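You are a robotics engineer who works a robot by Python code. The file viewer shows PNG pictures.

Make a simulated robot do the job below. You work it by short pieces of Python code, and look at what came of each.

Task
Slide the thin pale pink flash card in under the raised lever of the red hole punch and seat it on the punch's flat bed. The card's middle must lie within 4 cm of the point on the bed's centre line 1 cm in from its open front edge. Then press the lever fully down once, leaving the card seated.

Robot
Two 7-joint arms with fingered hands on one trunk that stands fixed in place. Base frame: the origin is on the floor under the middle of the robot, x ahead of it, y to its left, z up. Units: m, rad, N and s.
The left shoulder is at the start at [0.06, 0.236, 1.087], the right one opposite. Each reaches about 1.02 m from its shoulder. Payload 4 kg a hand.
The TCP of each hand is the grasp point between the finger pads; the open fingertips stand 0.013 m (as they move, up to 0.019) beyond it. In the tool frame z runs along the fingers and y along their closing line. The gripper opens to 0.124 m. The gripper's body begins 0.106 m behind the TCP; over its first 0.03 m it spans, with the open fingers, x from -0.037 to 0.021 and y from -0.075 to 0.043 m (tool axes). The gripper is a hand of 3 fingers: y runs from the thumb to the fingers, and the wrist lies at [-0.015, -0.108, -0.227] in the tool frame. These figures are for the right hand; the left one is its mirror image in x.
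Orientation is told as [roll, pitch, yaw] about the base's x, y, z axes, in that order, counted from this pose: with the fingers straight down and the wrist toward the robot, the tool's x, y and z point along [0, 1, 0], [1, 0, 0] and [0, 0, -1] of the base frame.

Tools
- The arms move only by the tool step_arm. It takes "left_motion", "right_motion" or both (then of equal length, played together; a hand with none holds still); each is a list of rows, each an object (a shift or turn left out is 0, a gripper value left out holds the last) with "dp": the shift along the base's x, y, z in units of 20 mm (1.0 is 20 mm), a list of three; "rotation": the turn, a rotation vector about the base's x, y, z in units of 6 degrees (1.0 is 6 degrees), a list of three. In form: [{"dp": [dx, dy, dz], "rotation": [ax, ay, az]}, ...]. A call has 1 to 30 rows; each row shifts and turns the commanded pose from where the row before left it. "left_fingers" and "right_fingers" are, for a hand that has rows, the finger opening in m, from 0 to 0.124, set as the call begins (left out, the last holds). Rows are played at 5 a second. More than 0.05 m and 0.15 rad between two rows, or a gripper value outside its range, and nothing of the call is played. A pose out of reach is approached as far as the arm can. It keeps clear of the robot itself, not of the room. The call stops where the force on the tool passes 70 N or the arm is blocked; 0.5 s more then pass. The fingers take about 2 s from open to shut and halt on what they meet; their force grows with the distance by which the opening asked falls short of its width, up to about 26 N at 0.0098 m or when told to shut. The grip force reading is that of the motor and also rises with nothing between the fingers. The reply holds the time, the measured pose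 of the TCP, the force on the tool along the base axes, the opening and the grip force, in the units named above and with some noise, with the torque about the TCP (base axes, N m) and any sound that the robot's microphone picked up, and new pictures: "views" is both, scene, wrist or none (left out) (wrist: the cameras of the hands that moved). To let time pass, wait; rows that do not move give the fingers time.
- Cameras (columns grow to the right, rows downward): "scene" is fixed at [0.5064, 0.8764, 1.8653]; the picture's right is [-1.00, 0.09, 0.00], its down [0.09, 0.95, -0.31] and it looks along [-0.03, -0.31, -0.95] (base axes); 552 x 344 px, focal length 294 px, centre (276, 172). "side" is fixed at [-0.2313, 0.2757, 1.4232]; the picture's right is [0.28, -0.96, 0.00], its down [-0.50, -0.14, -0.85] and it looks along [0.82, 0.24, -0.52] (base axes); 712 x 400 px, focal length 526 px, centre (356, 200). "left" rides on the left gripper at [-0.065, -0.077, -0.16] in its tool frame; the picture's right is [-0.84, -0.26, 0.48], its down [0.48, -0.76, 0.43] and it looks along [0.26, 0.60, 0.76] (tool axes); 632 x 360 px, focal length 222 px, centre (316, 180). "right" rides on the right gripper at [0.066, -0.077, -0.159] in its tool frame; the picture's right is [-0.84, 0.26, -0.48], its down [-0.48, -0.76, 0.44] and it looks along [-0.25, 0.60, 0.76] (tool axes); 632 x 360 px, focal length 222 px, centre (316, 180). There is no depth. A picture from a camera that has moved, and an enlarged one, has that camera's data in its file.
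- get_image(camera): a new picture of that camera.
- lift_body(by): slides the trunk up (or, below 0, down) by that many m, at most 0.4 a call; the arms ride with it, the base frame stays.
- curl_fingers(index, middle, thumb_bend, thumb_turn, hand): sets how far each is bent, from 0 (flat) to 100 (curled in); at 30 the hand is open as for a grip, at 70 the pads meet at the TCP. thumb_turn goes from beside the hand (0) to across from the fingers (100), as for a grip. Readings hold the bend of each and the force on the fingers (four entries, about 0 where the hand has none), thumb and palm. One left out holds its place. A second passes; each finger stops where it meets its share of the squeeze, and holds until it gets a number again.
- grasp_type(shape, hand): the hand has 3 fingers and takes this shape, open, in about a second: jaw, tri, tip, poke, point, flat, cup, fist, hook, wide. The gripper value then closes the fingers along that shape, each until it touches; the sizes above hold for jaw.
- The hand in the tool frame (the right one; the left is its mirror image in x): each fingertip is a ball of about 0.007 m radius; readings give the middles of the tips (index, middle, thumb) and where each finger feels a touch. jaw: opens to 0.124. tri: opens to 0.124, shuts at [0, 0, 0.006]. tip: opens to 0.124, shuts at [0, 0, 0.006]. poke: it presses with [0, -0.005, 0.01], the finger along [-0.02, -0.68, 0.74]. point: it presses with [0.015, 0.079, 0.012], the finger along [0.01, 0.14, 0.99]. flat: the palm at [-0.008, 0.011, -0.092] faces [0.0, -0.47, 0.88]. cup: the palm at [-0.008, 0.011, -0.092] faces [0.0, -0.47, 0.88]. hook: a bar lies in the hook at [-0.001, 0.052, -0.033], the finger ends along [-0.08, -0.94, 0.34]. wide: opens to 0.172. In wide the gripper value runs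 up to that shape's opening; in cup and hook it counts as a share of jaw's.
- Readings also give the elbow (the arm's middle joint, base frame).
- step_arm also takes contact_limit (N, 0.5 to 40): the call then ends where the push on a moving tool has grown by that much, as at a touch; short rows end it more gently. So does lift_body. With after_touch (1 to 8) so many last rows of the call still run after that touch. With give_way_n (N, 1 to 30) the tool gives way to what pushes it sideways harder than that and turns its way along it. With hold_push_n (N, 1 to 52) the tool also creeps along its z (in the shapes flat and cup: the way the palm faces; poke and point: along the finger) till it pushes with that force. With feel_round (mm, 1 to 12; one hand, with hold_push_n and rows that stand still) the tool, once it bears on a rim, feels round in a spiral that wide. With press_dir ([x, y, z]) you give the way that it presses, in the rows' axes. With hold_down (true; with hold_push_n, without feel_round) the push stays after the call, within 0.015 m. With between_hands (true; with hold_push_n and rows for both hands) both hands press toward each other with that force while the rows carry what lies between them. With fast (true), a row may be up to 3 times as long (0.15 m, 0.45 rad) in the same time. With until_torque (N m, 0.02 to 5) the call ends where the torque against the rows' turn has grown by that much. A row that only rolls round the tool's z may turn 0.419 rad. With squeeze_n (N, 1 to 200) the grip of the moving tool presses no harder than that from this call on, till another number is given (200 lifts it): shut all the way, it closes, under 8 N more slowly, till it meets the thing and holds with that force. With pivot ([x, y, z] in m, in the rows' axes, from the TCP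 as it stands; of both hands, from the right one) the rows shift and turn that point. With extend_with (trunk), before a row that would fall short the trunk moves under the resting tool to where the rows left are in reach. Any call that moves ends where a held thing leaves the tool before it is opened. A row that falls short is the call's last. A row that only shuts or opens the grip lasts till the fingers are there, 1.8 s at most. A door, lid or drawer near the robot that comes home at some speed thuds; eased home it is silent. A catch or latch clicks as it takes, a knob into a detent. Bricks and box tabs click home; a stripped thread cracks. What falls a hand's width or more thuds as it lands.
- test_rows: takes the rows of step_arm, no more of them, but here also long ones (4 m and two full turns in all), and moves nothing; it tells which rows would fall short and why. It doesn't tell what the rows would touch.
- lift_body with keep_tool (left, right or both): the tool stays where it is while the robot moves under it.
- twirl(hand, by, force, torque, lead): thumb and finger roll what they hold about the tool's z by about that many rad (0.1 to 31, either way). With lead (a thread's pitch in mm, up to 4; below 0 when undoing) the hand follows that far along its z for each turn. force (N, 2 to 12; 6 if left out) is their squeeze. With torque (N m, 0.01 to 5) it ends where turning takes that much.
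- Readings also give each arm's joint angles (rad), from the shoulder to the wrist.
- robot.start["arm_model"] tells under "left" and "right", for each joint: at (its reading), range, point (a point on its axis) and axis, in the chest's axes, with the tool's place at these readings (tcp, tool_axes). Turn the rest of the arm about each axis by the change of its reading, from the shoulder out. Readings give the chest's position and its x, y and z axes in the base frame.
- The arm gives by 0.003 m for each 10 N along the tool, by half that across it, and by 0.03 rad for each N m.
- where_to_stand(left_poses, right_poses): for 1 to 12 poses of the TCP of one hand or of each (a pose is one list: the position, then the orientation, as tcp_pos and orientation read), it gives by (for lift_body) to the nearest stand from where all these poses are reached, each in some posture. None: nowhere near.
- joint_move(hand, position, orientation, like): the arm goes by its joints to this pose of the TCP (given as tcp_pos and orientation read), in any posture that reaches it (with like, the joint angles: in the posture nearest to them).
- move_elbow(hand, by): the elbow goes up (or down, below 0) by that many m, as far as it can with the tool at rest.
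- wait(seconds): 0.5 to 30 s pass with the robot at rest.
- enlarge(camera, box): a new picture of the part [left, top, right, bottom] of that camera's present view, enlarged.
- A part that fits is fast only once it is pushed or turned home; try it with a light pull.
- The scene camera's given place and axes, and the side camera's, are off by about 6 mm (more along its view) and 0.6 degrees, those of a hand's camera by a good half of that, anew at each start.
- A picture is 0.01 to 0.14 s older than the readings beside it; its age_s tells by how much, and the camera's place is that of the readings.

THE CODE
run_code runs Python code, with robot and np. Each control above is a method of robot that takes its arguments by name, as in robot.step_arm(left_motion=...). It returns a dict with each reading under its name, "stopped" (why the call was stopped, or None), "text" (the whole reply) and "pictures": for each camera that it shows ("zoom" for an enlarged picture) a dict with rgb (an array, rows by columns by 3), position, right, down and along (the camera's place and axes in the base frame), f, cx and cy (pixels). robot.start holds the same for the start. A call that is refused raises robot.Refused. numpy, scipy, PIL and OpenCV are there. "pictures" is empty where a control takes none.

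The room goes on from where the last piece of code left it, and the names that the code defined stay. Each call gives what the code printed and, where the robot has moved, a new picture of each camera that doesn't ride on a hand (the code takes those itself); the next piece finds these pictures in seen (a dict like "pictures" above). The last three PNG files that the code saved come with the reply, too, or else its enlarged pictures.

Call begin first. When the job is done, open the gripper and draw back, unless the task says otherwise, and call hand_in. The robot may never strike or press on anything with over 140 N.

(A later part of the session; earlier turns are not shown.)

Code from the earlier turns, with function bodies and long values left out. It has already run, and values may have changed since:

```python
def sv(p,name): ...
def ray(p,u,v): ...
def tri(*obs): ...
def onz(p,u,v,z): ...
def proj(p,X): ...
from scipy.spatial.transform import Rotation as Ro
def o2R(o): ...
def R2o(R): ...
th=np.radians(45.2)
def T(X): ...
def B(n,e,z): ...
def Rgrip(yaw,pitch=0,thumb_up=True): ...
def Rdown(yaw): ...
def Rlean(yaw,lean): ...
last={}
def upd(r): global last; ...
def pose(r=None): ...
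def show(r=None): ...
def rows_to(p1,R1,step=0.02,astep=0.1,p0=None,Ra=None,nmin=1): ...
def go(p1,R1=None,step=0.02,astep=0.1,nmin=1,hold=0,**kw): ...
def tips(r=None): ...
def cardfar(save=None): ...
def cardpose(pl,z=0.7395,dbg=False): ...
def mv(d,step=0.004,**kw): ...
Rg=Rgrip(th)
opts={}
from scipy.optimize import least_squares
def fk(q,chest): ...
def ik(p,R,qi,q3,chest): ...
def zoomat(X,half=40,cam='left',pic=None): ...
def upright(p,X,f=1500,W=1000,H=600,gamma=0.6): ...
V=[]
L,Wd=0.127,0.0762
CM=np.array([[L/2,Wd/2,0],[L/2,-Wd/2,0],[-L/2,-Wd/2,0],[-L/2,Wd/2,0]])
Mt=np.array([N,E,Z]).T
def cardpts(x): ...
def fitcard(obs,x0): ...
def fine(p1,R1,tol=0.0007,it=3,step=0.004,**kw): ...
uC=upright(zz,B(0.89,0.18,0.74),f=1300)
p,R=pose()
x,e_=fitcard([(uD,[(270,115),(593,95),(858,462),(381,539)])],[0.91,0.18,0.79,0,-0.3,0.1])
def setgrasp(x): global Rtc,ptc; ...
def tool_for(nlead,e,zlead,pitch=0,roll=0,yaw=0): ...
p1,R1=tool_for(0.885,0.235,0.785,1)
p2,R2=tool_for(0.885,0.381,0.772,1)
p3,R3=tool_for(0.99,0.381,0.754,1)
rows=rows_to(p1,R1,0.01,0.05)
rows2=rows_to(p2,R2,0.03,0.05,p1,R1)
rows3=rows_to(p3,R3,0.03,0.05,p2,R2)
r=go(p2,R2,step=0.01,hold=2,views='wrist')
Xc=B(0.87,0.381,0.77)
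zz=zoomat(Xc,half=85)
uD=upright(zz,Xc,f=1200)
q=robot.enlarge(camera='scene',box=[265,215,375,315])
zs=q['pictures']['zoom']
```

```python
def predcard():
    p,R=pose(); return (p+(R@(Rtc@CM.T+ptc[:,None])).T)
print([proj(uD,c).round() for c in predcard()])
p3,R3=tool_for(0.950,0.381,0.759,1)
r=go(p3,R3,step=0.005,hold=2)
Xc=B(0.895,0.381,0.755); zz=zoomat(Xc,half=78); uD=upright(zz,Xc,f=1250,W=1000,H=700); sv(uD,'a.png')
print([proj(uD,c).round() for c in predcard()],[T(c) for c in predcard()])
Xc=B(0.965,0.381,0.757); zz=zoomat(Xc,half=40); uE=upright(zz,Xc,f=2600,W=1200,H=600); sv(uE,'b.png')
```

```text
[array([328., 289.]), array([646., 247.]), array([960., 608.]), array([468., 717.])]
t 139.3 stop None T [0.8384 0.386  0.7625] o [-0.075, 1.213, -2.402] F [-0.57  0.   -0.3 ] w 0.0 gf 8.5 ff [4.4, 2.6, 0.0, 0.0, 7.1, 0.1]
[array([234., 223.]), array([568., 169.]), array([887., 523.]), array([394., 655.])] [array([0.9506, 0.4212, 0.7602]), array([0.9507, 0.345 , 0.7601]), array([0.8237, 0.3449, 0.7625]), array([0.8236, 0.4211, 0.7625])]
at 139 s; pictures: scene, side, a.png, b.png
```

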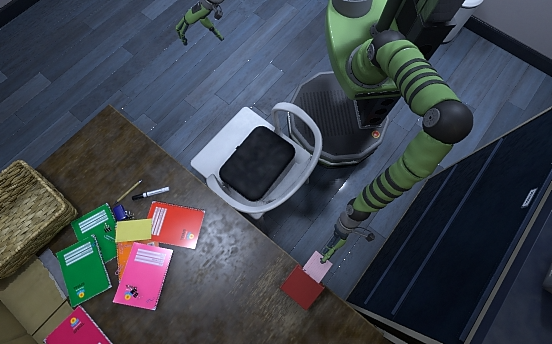

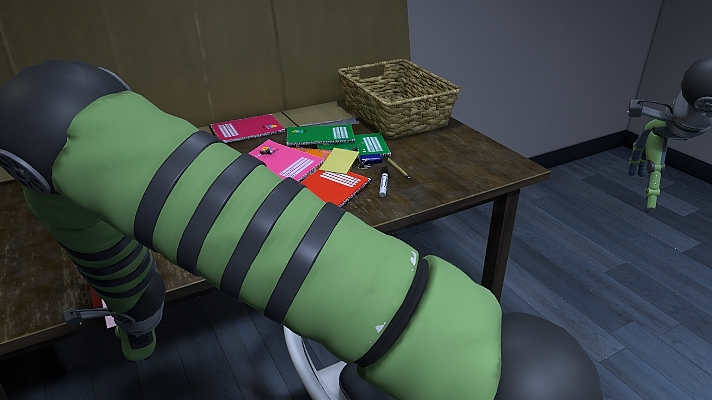

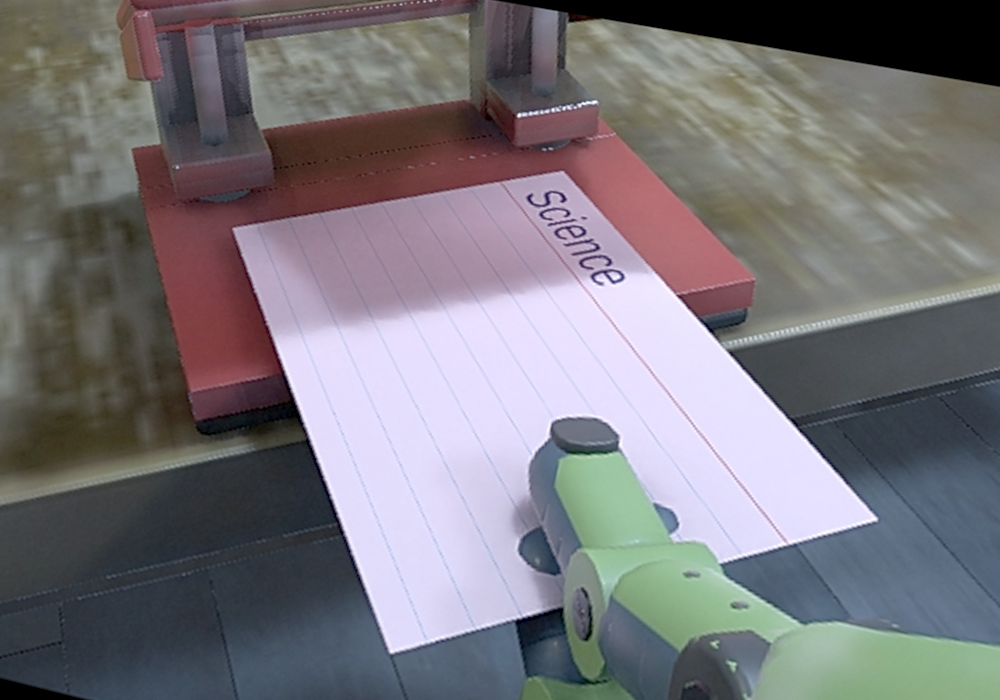

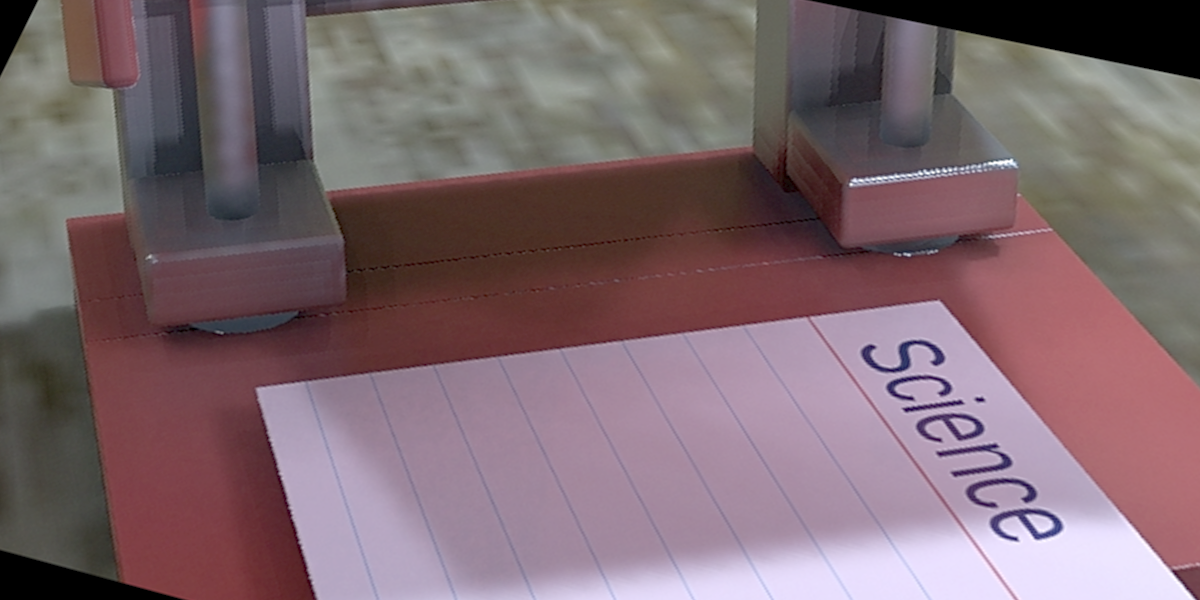

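```python
x,e_=fitcard([(uD,[(232.5,228),(564,170.5),(877,520),(390,654)])],[0.89,0.38,0.76,0,0,0]); print('card',x[:3],np.degrees(x[3:]),e_); print([T(c) for c in cardpts(x)])
setgrasp(x)
PM=dict(FL=(0.901,0.4382,0.7526),FR=(0.901,0.3232,0.7526),BL=(1.0055,0.4382,0.7526),LbotL=(0.970,0.4318,0.7555),LbotR=(0.970,0.4103,0.7555),RbotL=(0.970,0.3517,0.7555),RbotR=(0.970,0.3302,0.7555))
ob=[(uD,'FL',(190,391)),(uD,'FR',(755,277)),(uE,'BL',(67,219)),(uE,'LbotL',(149,326)),(uE,'LbotR',(346,302)),(uE,'RbotL',(841,248)),(uE,'RbotR',(1015,228))]
def fitpunch(ob):
    c0=np.array([0.95,0.381,0.7526])
    def f(y):
        Rz=Ro.from_euler('z',y[3]).as_matrix()
        return np.concatenate([(proj(p,B(*(Rz@(np.array(PM[k])-c0)+c0+y[:3])))-np.array(uv))*1000/p['f'] for p,k,uv in ob])
    s=least_squares(f,np.zeros(4)); return s.x[:3],np.degrees(s.x[3]),s.fun.round(1)
print(fitpunch(ob))
```

```text
card [0.8893 0.3831 0.7596] [-0.5315  1.1458  0.0592] 0.3984137554222798
[array([0.9527, 0.4213, 0.758 ]), array([0.9528, 0.3451, 0.7587]), array([0.8258, 0.345 , 0.7612]), array([0.8257, 0.4212, 0.7605])]
card in tool [ 0.004  -0.0151  0.0485] [174.6516 -70.6341 -86.4643]
(array([ 0.001 , -0.0009,  0.0018]), np.float64(-0.3803573201075792), array([ 1.3, -0.4,  1.3,  2.7,  1.5, -0.4, -0.4, -1.1, -1.8, -0.2, -0.8,
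       -0.7, -1.4, -0.4]))
at 139 s; pictures: none, as the robot has not moved
```

```python
p3,R3=tool_for(0.955,0.380,0.7538,2,0,-0.4)
r=fine(p3,R3,step=0.002,it=2)
print([T(c) for c in predcard()])
Xc=B(0.965,0.381,0.757); zz=zoomat(Xc,half=40); uE=upright(zz,Xc,f=2600,W=1200,H=600); sv(uE,'a.png'); print([proj(uE,c).round() for c in predcard()[:2]])
r=mv(B(0.010,0,0),step=0.002,contact_limit=3)
print([T(c) for c in predcard()])
zz=zoomat(Xc,half=40); uE=upright(zz,Xc,f=2600,W=1200,H=600); sv(uE,'b.png'); print([proj(uE,c).round() for c in predcard()[:2]])
```

```text
t 140.3 stop None T [0.8394 0.3827 0.7606] o [-0.091, 1.195, -2.423] F [-0.56  0.71  0.  ] w 0.0 gf 8.4 ff [4.5, 2.6, 0.1, 0.1, 7.1, 0.0]
t 140.9 stop None T [0.8408 0.3847 0.759 ] o [-0.105, 1.2, -2.438] F [-0.21  0.64 -0.4 ] w 0.0 gf 8.3 ff [4.6, 2.6, 0.1, 0.0, 7.1, 0.0]
[array([0.9553, 0.4192, 0.7535]), array([0.9548, 0.343 , 0.7533]), array([0.8279, 0.3438, 0.7574]), array([0.8284, 0.42  , 0.7576])]
[array([268., 415.]), array([956., 331.])]
t 142.3 stop None T [0.8502 0.3846 0.7577] o [-0.105, 1.2, -2.438] F [-0.28 -0.28 -0.2 ] w 0.0 gf 8.2 ff [4.5, 2.6, 0.0, 0.0, 7.1, 0.0]
[array([0.9647, 0.4191, 0.7522]), array([0.9642, 0.3429, 0.752 ]), array([0.8373, 0.3437, 0.7561]), array([0.8378, 0.4199, 0.7563])]
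[array([247., 387.]), array([935., 301.])]
at 142 s; pictures: scene, side, a.png, b.png
```

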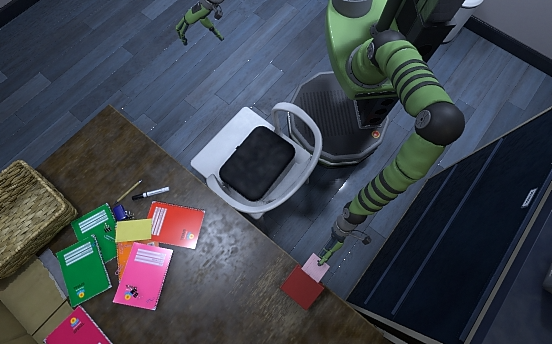

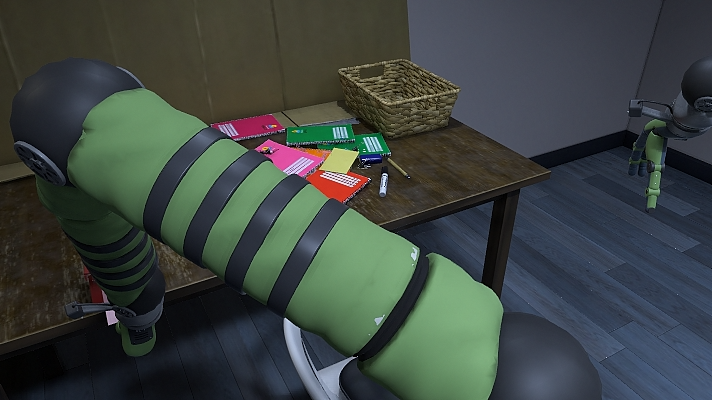

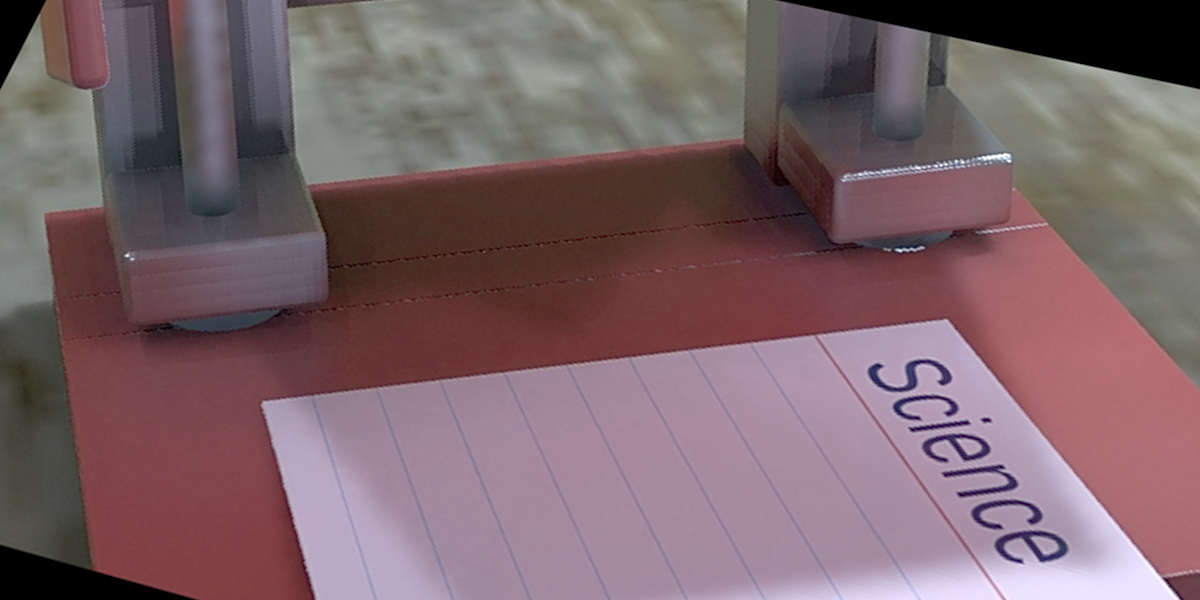

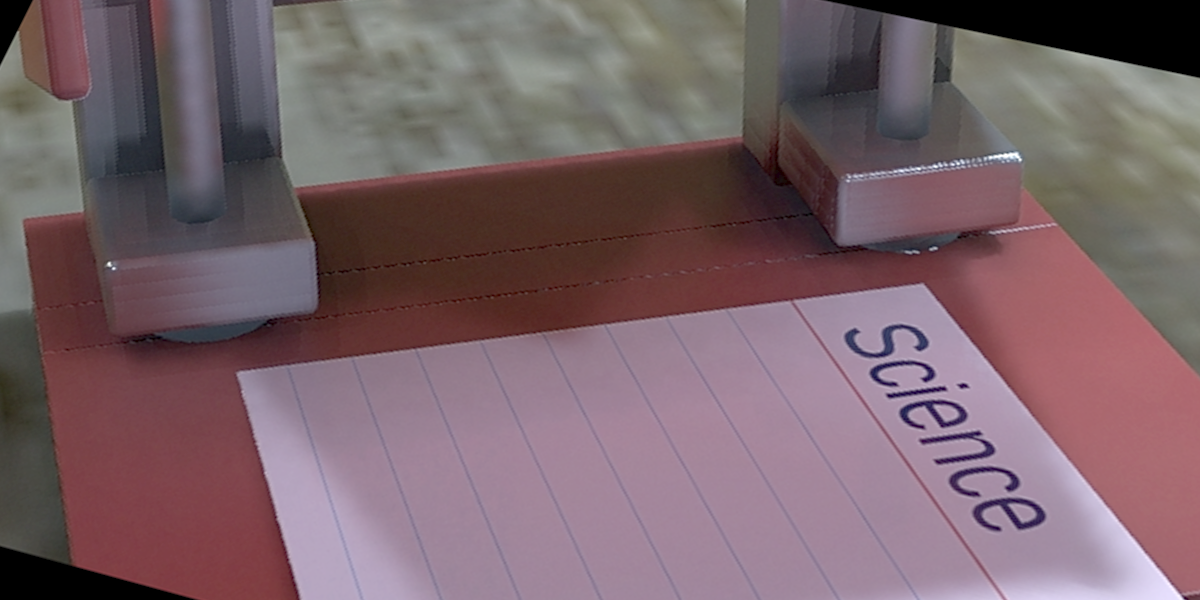

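```python
r=mv(B(0.013,0,0.0005),step=0.0015,contact_limit=3)
print([T(c) for c in predcard()],tips())
zz=zoomat(Xc,half=40); uE=upright(zz,Xc,f=2600,W=1200,H=600); sv(uE,'a.png'); print([proj(uE,c).round() for c in predcard()[:2]])
Xd=B(0.91,0.381,0.755); zz=zoomat(Xd,half=78); uD=upright(zz,Xd,f=1250,W=1000,H=700); sv(uD,'b.png'); print([proj(uD,c).round() for c in predcard()])
```

```text
t 144.7 stop None T [0.8638 0.3851 0.76  ] o [-0.105, 1.2, -2.438] F [-0.07  1.06 -0.2 ] w 0.0007 gf 7.9 ff [4.5, 2.9, 0.0, 0.0, 7.6, 0.1]
[array([0.9783, 0.4196, 0.7545]), array([0.9778, 0.3434, 0.7543]), array([0.8508, 0.3442, 0.7584]), array([0.8514, 0.4204, 0.7586])] [[0.8663 0.3935 0.7522]
 [0.8655 0.3761 0.751 ]
 [0.8731 0.3852 0.7634]]
[array([212., 310.]), array([893., 220.])]
[array([220., 209.]), array([551., 152.]), array([861., 501.]), array([378., 634.])]
at 145 s; pictures: scene, side, a.png, b.png
```

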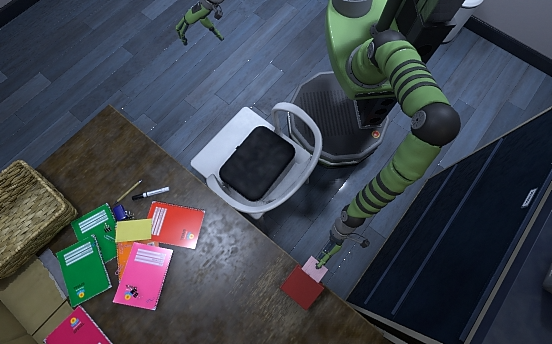

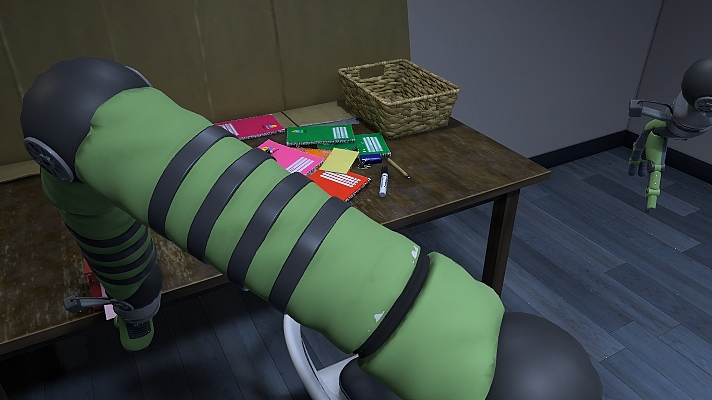

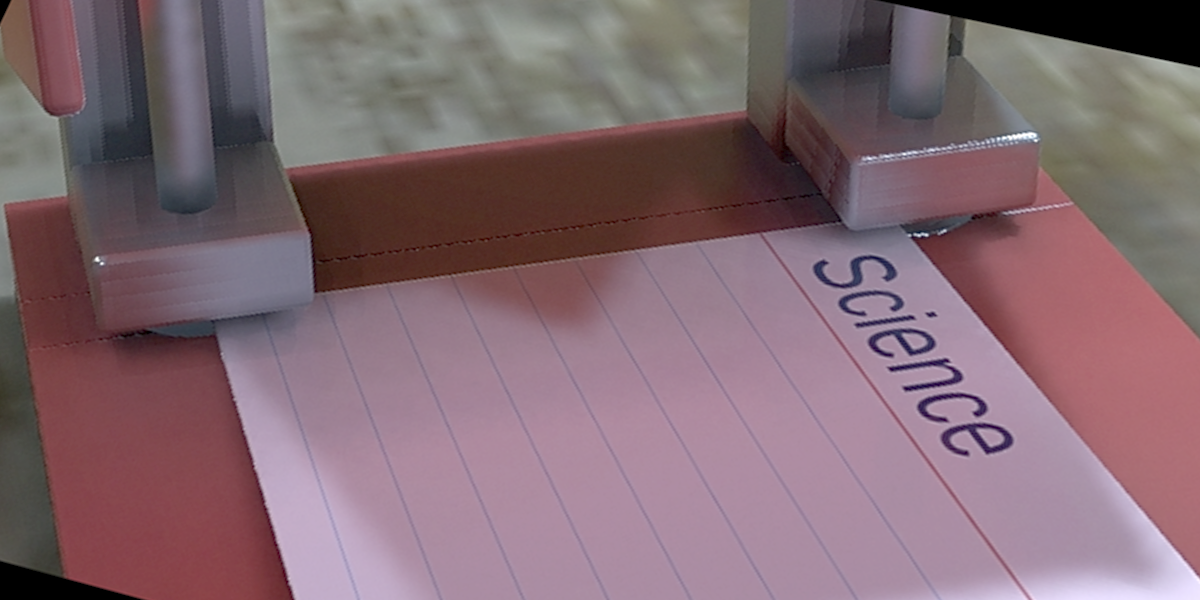

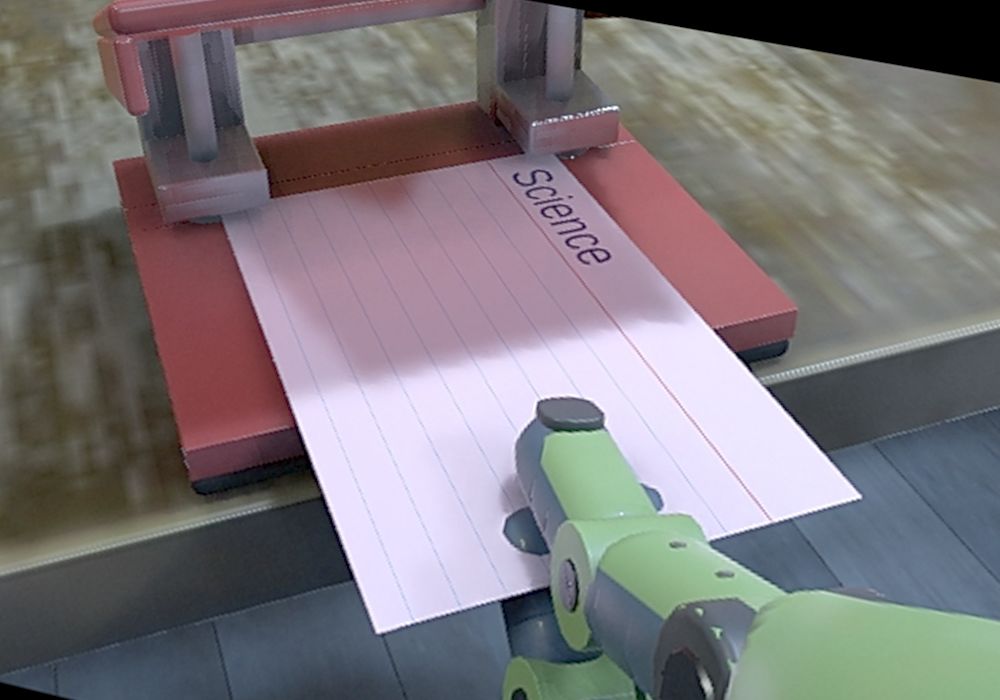

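```python
r=mv(B(0.0125,0,-0.002),step=0.0012,contact_limit=2.5)
print([T(c) for c in predcard()],tips())
zz=zoomat(Xc,half=44); uE=upright(zz,Xc,f=2400,W=1200,H=600); sv(uE,'a.png'); print([proj(uE,c).round() for c in predcard()[:2]])
Xd=B(0.92,0.381,0.755); zz=zoomat(Xd,half=78); uD=upright(zz,Xd,f=1250,W=1000,H=700); sv(uD,'b.png'); print([proj(uD,c).round() for c in predcard()])
```

```text
t 147.0 stop None T [0.8749 0.3851 0.7573] o [-0.105, 1.202, -2.438] F [-0.21 -0.64  0.4 ] w 0.0008 gf 7.8 ff [4.6, 2.9, 0.0, 0.0, 7.7, 0.1]
[array([0.9894, 0.4196, 0.752 ]), array([0.9889, 0.3434, 0.7518]), array([0.862 , 0.3443, 0.7557]), array([0.8625, 0.4205, 0.7558])] [[0.8774 0.3935 0.7495]
 [0.8766 0.3761 0.7483]
 [0.8842 0.3852 0.7607]]
[array([210., 280.]), array([845., 193.])]
[array([216., 214.]), array([550., 156.]), array([861., 513.]), array([373., 649.])]
at 147 s; pictures: scene, side, a.png, b.png
```

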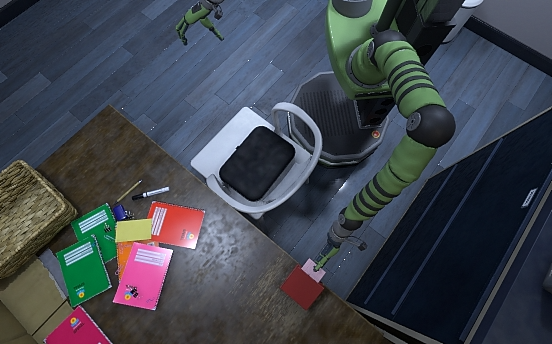

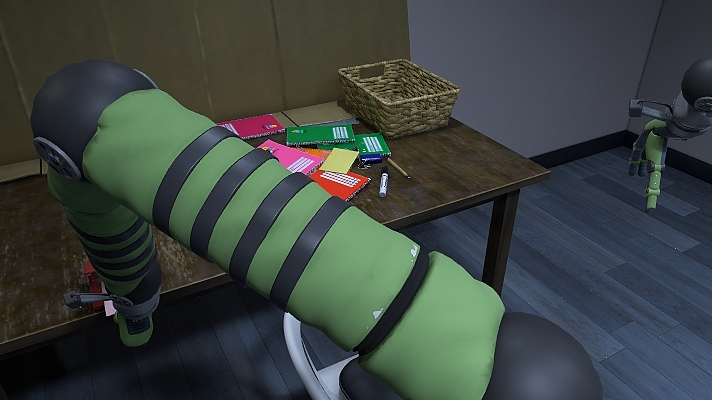

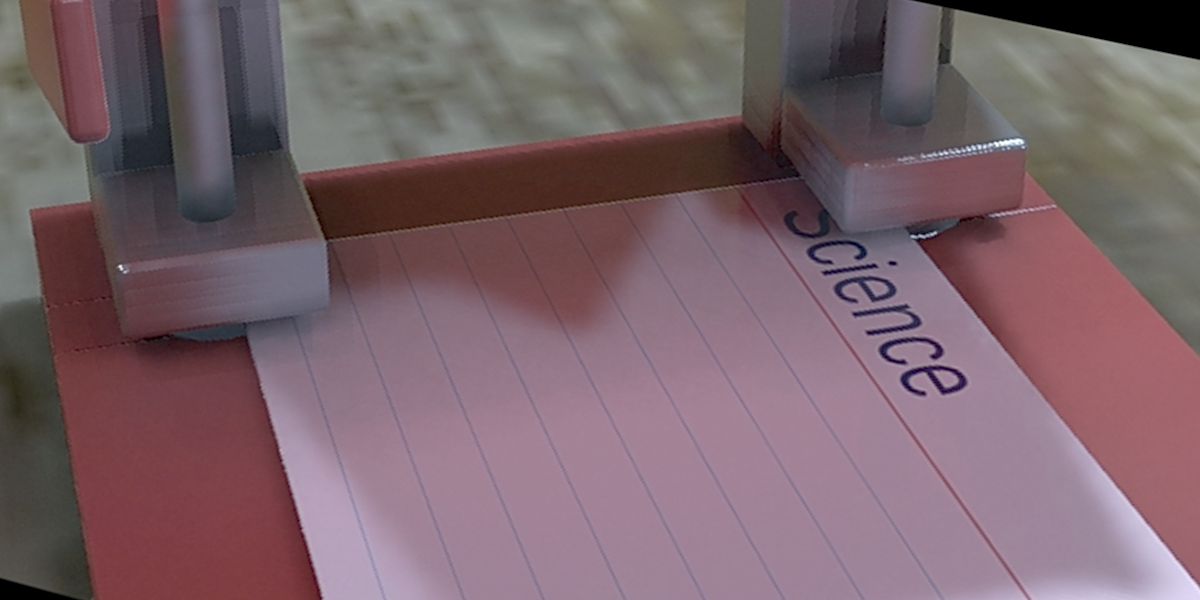

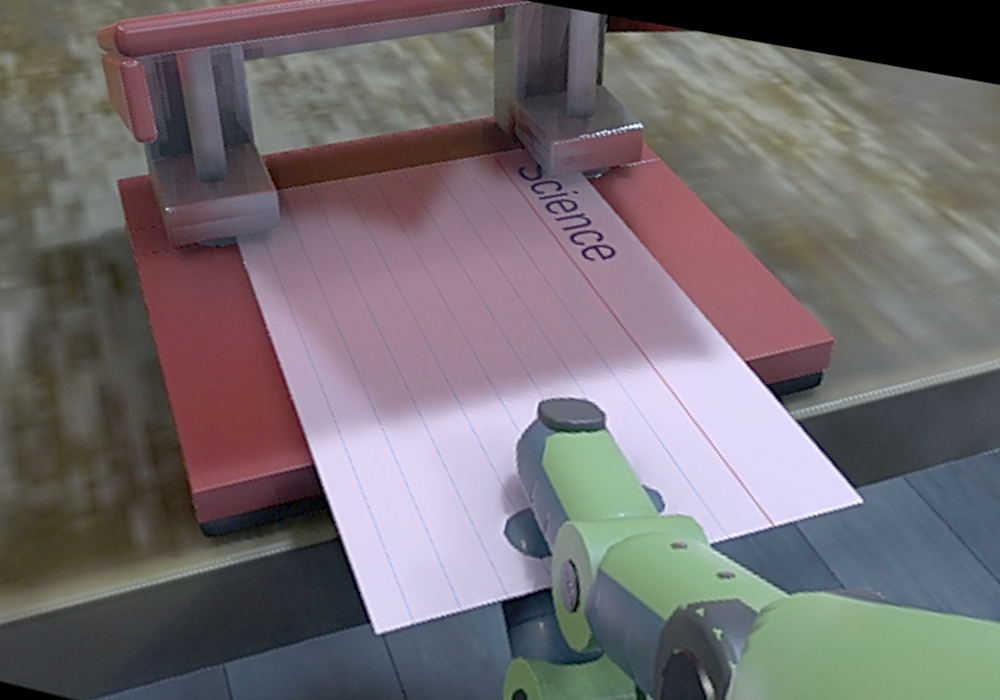

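```python
r=upd(robot.step_arm(left_motion=[{'dp':[0,0,0]}]*4,left_fingers=0.008)); show(); print(tips())
r=upd(robot.step_arm(left_motion=[{'dp':[0,0,0]}]*4,left_fingers=0.035)); show(); print(tips())
zz=zoomat(Xd,half=78); uD=upright(zz,Xd,f=1250,W=1000,H=700); sv(uD,'a.png')
r=mv(B(-0.06,0,0),step=0.005)
zz=zoomat(Xd,half=62); uD=upright(zz,Xd,f=1600,W=1000,H=700); sv(uD,'b.png')
q=robot.enlarge(camera='scene',box=[265,235,355,315]); zs=q['pictures']['zoom']; sv(zs,'c.png')
```

```text
t 148.6 stop None T [0.875  0.3854 0.7571] o [-0.105, 1.2, -2.438] F [-0.57 -0.28 -0.7 ] w 0.0079 gf 0.1 ff [0.1, 0.0, 0.1, 0.0, 0.0, 0.0]
[[0.8762 0.394  0.7454]
 [0.8762 0.3764 0.7446]
 [0.8857 0.3853 0.7644]]
t 150.0 stop None T [0.875  0.3854 0.757 ] o [-0.105, 1.2, -2.438] F [-0.   -0.14  0.5 ] w 0.0344 gf 0.1 ff [0.0, 0.1, 0.0, 0.1, 0.0, 0.1]
[[0.8714 0.3944 0.7331]
 [0.8715 0.3775 0.7328]
 [0.8913 0.3846 0.7777]]
t 152.8 stop None T [0.8173 0.3846 0.758 ] o [-0.105, 1.2, -2.437] F [ 0.71 -0.43  0.1 ] w 0.0344 gf 0.1 ff [0.0, 0.0, 0.0, 0.1, 0.1, 0.1]
at 153 s; pictures: scene, side, a.png, b.png, c.png
```

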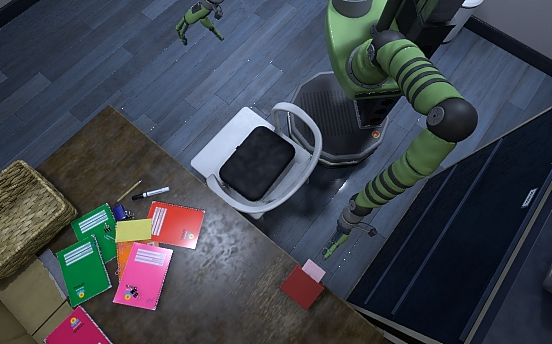

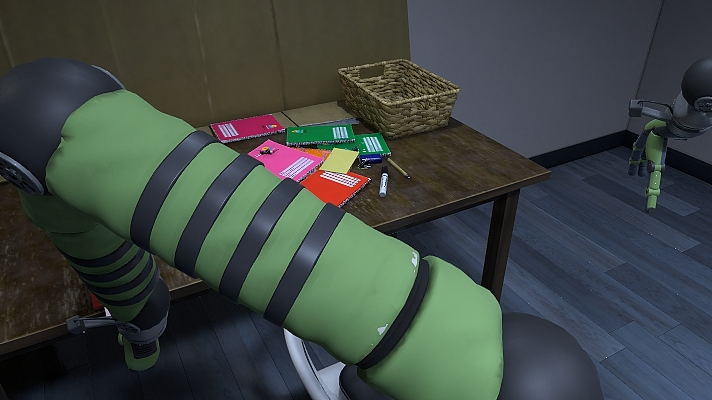

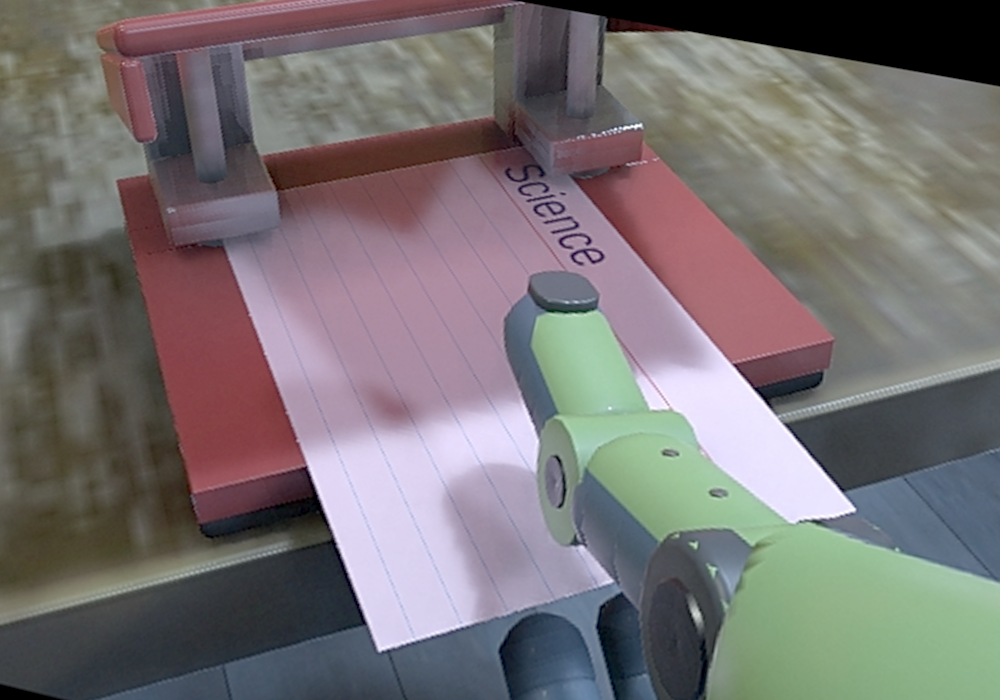

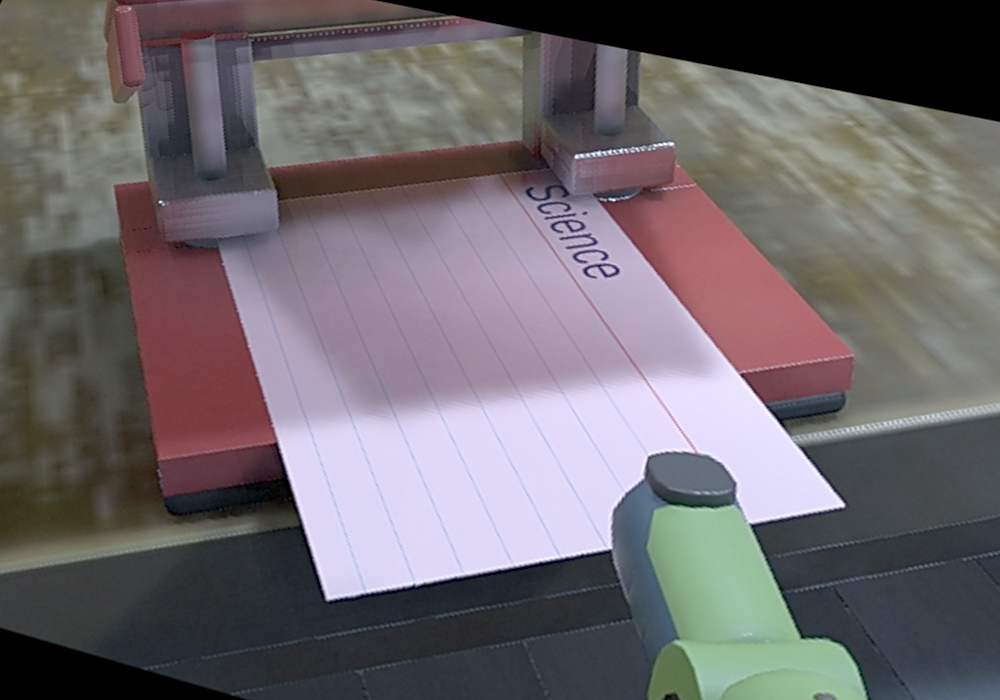

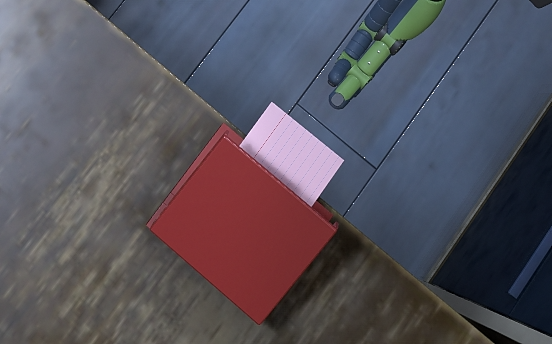

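```python
print('axle',T(tri((V[0],430,135),(V[1],420,170),(V[2],420,208))[0]))
r=go(B(0.79,0.36,0.80),None,step=0.012)
r=go(B(0.80,0.25,0.94),Rg,step=0.015); print(r['left_joint angles'])
back=[{'dp':[-a for a in w['dp']],'rotation':[-a for a in w['rotation']]} for w in opts['b']]
print(robot.test_rows(left_motion=back)['text'])
r=upd(robot.step_arm(left_motion=back)); show(); print(r['left_joint angles'])
r=go(B(0.86,0.33,0.96),Rdown(th),step=0.015); print(r['left_joint angles'],T(r['left_elbow']))
r=upd(robot.grasp_type(shape='fist',hand='left')); r=upd(robot.wait(seconds=1.5)); show(); print(r['left_fingertips'],r['left_bend'])
q=robot.get_image(camera='left'); plC=q['pictures']['left']; sv(plC,'a.png')
p,R=pose(); zz=zoomat(p+[0,0,0.0],half=60,cam='side'); sv(zz,'b.png')
```

```text
axle [0.9995 0.382  0.7813]
t 154.3 stop None T [0.7879 0.3608 0.7993] o [-0.105, 1.2, -2.437] F [ 0.07 -0.5  -0.7 ] w 0.0344 gf 0.1 ff [0.1, 0.1, 0.0, 0.0, 0.0, 0.0]
t 157.3 stop None T [0.7996 0.2497 0.9409] o [-0.384, 1.567, -2.744] F [-0.28 -0.42  0.4 ] w 0.0344 gf 0.0 ff [0.0, 0.1, 0.0, 0.1, 0.0, 0.1]
[1.845, 0.38, 0.867, 2.318, 0.031, -0.606, 2.546]
every row is in reach
left fingertips at the last pose, as now bent (base frame): [[0.411, 0.756, 0.986], [0.399, 0.768, 0.986], [0.374, 0.731, 0.963]]
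t 162.6 stop None T [0.802  0.2475 0.9808] o [0.007, -0.428, 0.786] F [-0.07  0.21 -0.3 ] w 0.0344 gf 0.0 ff [0.0, 0.0, 0.0, 0.0, 0.1, 0.1]
[1.346, 0.089, 0.283, 2.18, -0.377, -0.483, 0.012]
t 164.7 stop None T [0.8589 0.3303 0.9588] o [-0.003, -0.002, 0.784] F [ 0.78 -0.07 -0.5 ] w 0.0344 gf 0.1 ff [0.0, 0.0, 0.0, 0.0, 0.0, 0.0]
[1.911, 0.511, 1.096, 1.6, -0.942, 0.454, 0.286] [0.4049 0.3715 1.3346]
t 167.8 stop None T [0.8591 0.3305 0.9585] o [-0.003, -0.003, 0.784] F [-0.49  0.21 -0.9 ] w 0.0 gf 0.0 ff [0.1, 0.1, 0.0, 0.0, 0.0, 0.0]
[[-0.0029, -0.0087, -0.0673], [0.0098, -0.011, -0.0714], [-0.0249, 0.0354, -0.0222]] [98.0, 100.0, 37.0, 83.0]
at 168 s; pictures: scene, side, a.png, b.png
```

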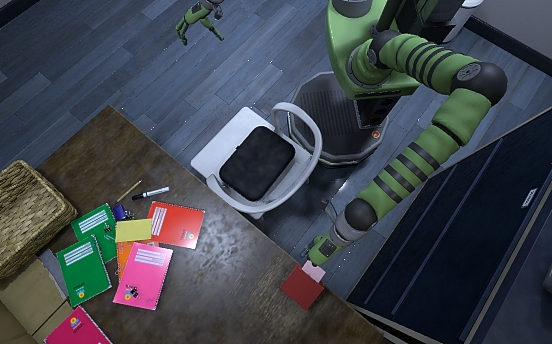

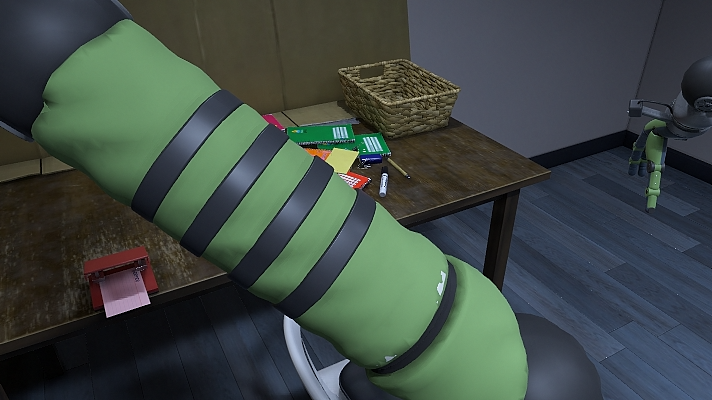

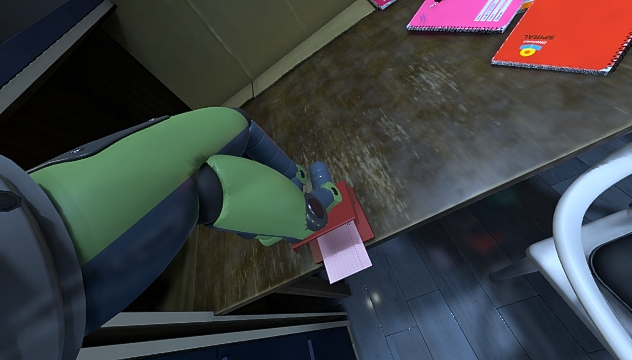

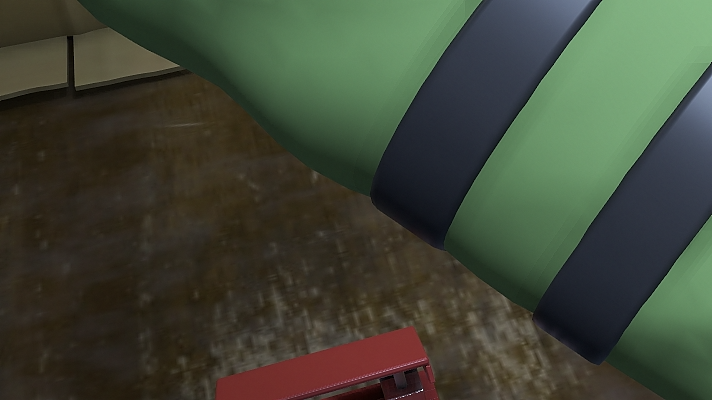

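```python
r=upd(robot.grasp_type(shape='jaw',hand='left')); r=upd(robot.wait(seconds=1.5))
r=upd(robot.step_arm(left_motion=[{'dp':[0,0,0]}]*10,left_fingers=0.0,squeeze_n=200)); show(); print(r['left_fingertips'],r['left_bend'])
r=upd(robot.move_elbow(hand='left',by=0.06)); print(r['left_joint angles'],T(r['left_elbow']))
r=go(B(0.936,0.381,0.89),Rdown(th),step=0.012)
r=fine(B(0.936,0.381,0.855),Rdown(th),it=2,step=0.006); print(tips(),r['left_joint angles'],T(r['left_elbow']))
Xl=B(0.93,0.381,0.79)
zz=zoomat(Xl,half=85); sv(zz,'a.png')
q=robot.enlarge(camera='side',box=[60,215,190,330]); sv(q['pictures']['zoom'],'b.png'); zS0=q['pictures']['zoom']
q=robot.enlarge(camera='scene',box=[265,235,355,315]); zs=q['pictures']['zoom']; sv(zs,'c.png')
```

```text
t 176.8 stop None T [0.8591 0.3305 0.9585] o [-0.003, -0.003, 0.784] F [0.78 0.63 0.4 ] w 0.0 gf 26.3 ff [0.0, 0.0, 0.0, 0.0, 0.0, 0.0]
[[-0.0081, 0.0036, 0.0039], [0.009, 0.0045, 0.0061], [0.0023, -0.0016, 0.0058]] [71.0, 70.0, 70.0, 100.0]
[1.333, 0.321, 0.253, 1.6, 0.08, 0.307, -0.497] [0.4361 0.2805 1.3754]
t 181.7 stop None T [0.9358 0.3822 0.8911] o [0.001, 0.005, 0.786] F [0.07 0.78 0.1 ] w 0.0 gf 26.2 ff [0.1, 0.0, 0.0, 0.0, 0.1, 0.0]
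t 184.1 stop None T [0.9353 0.3796 0.8546] o [0.0, -0.005, 0.785] F [ 0.07 -0.21  0.  ] w 0.0 gf 26.8 ff [0.1, 0.0, 0.0, 0.1, 0.0, 0.1]
t 185.2 stop None T [0.9366 0.3809 0.8566] o [-0.001, -0.004, 0.794] F [-0.43 -0.42  0.1 ] w 0.0 gf 25.7 ff [0.0, 0.0, 0.0, 0.1, 0.1, 0.1]
[[0.9397 0.3712 0.8515]
 [0.9414 0.3905 0.8505]
 [0.9345 0.3818 0.8502]] [1.318, 0.667, 0.227, 1.229, 0.051, 0.34, -0.539] [0.5092 0.3135 1.2672]
at 186 s; pictures: scene, side, a.png, b.png, c.png
```

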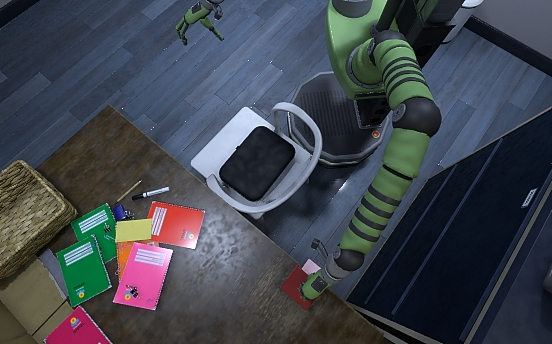

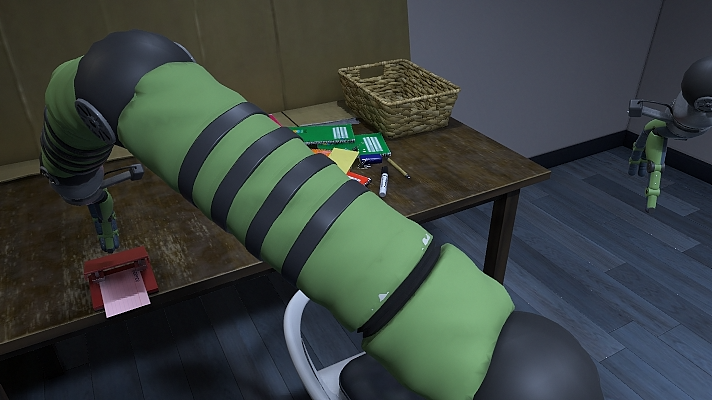

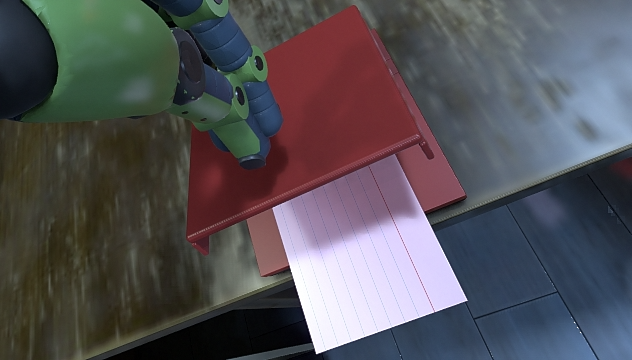

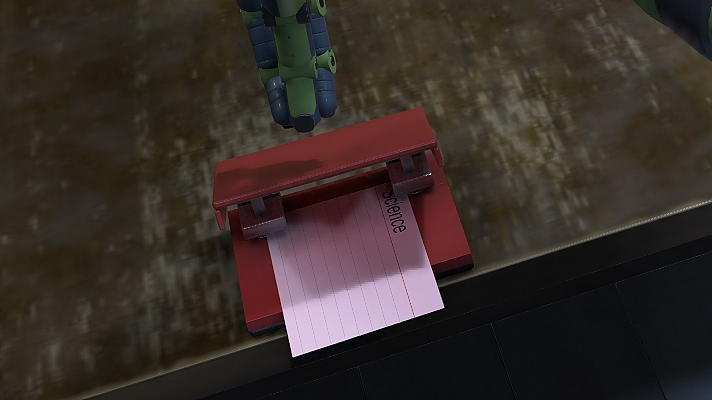

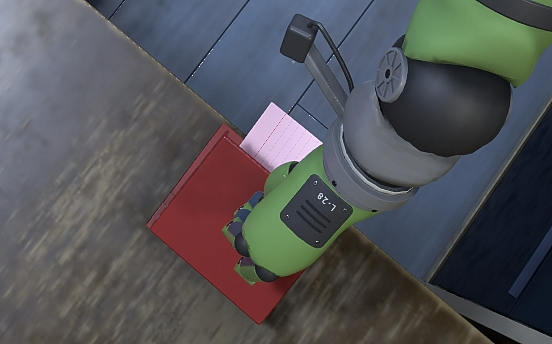

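```python
r=go(B(0.932,0.381,0.845),Rdown(th),step=0.004)
r=mv([0,0,-0.02],step=0.0012,contact_limit=2.5); print(tips(),r.get('left_touch'))
log=[]
def pstep(dz,dn):
    r=upd(robot.step_arm(left_motion=[{'dp':list(map(float,B(dn,0,-dz)/3/0.02))}]*3+[{'dp':[0,0,0]}]*3))
    p,R=pose(); Fm=T(r['left_mean force']); t=tips()
    log.append((T(p),Fm)); print('stop',r['stopped'],'T',T(p),'F',Fm.round(1),'tipz',t[:,2],'tipn',t[:,0],'ff',r['left_finger forces'],'pitch',r['left_orientation'][1],[l for l in r['text'].split('\n') if 'sound' in l or 'hear' in l])
    return Fm[2]
for k in range(4):
    f=pstep(0.004,-0.001)
    if f>30: break
q=robot.enlarge(camera='side',box=[60,215,190,330]); sv(q['pictures']['zoom'],'b.png')
zz=zoomat(Xl,half=85); sv(zz,'a.png')
```

```text
t 189.6 stop None T [0.9314 0.3826 0.844 ] o [0.005, 0.004, 0.79] F [-0.35 -0.35  0.5 ] w 0.0 gf 26.0 ff [0.0, 0.1, 0.1, 0.1, 0.0, 0.1]
t 192.4 stop stopped in row 11 (left hand): the force on the tool changed by as much as was asked; the commanded pose now lies on the row's line, as far along as the tool got T [0.9322 0.3822 0.8337] o [0.005, 0.004, 0.79] F [0.85 0.56 0.9 ] w 0.0 gf 26.2 ff [0.0, 0.0, 0.0, 0.0, 0.0, 0.0]
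[[0.9352 0.3725 0.8285]
 [0.9374 0.3909 0.8285]
 [0.9293 0.3837 0.8279]] None
stop None T [0.9321 0.3828 0.8323] F [ 1.4 -0.2  3.6] tipz [0.827  0.8271 0.8257] tipn [0.9352 0.9373 0.9302] ff [0.1, 0.1, 0.0, 0.1, 0.0, 0.0] pitch 0.002 []
stop None T [0.9306 0.3829 0.8302] F [1.1 0.6 4.3] tipz [0.8246 0.8246 0.8242] tipn [0.935  0.9353 0.9289] ff [0.0, 0.0, 0.0, 0.1, 0.0, 0.1] pitch 0.003 []
stop None T [0.9295 0.3824 0.8248] F [0.6 0.4 5.7] tipz [0.8186 0.8186 0.8189] tipn [0.9327 0.9339 0.9275] ff [0.1, 0.1, 0.1, 0.1, 0.1, 0.0] pitch 0.003 []
stop None T [0.9286 0.3806 0.8223] F [-0.1  0.9  6.6] tipz [0.8175 0.8156 0.8164] tipn [0.9322 0.9339 0.9257] ff [0.0, 0.1, 0.0, 0.0, 15.3, 0.0] pitch 0.003 []
at 201 s; pictures: scene, side, b.png, a.png
```

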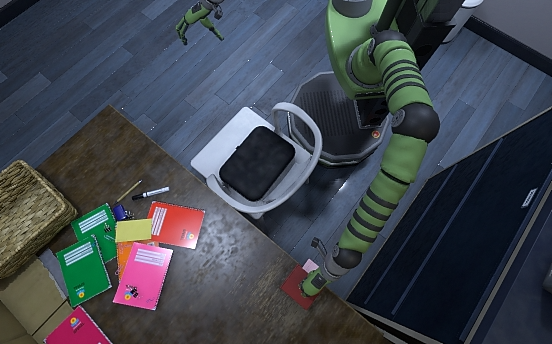

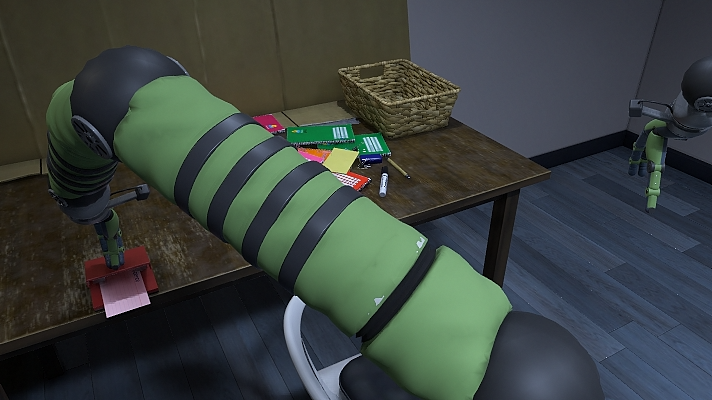

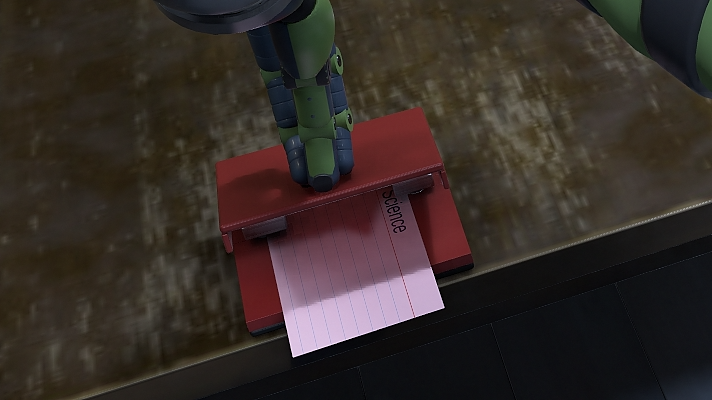

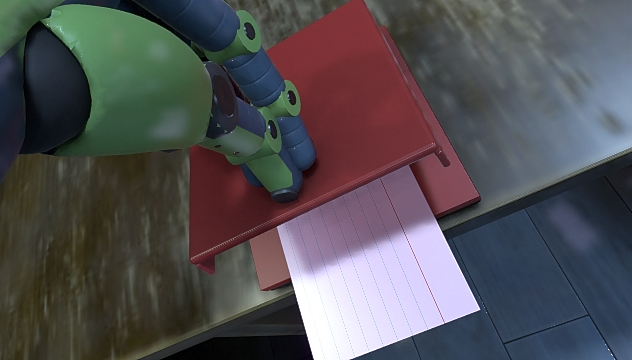

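```python
for k in range(9):
    f=pstep(0.004,-0.0006)
    if f>20 or last['stopped']: break
q=robot.enlarge(camera='side',box=[60,215,190,330]); sv(q['pictures']['zoom'],'b.png'); zS1=q['pictures']['zoom']
zz=zoomat(Xl,half=95); sv(zz,'a.png')
```

```text
stop None T [0.9286 0.3814 0.8205] F [0.1 0.2 6.9] tipz [0.8159 0.8148 0.8151] tipn [0.9321 0.933  0.9266] ff [0.0, 0.0, 0.0, 0.0, 0.0, 0.0] pitch 0.003 []
stop None T [0.9288 0.3815 0.8156] F [-1.2 -0.3  8.6] tipz [0.81   0.8093 0.8102] tipn [0.9305 0.9327 0.9268] ff [0.1, 0.0, 0.0, 0.1, 0.0, 0.1] pitch 0.003 []
stop None T [0.9286 0.3819 0.8116] F [ 0.4  0.6 10. ] tipz [0.807  0.8067 0.8062] tipn [0.9314 0.9329 0.9266] ff [0.0, 0.1, 0.0, 0.0, 24.2, 0.1] pitch 0.002 []
stop None T [0.9288 0.3827 0.8112] F [-0.6 -0.4 13.7] tipz [0.8066 0.8063 0.805 ] tipn [0.9317 0.9331 0.9261] ff [0.1, 0.0, 0.0, 0.0, 0.0, 0.0] pitch 0.002 []
stop None T [0.9294 0.3822 0.8094] F [-1.3 -1.1 18.3] tipz [0.8048 0.8045 0.8032] tipn [0.9323 0.9337 0.9267] ff [0.0, 0.0, 0.1, 0.0, 0.0, 0.1] pitch 0.001 []
stop None T [0.9272 0.3819 0.807 ] F [-0.3 -0.2 21.9] tipz [0.8028 0.8024 0.8008] tipn [0.929  0.9316 0.9245] ff [0.0, 0.0, 0.0, 0.0, 0.0, 0.0] pitch -0.003 []
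at 214 s; pictures: scene, side, b.png, a.png
```

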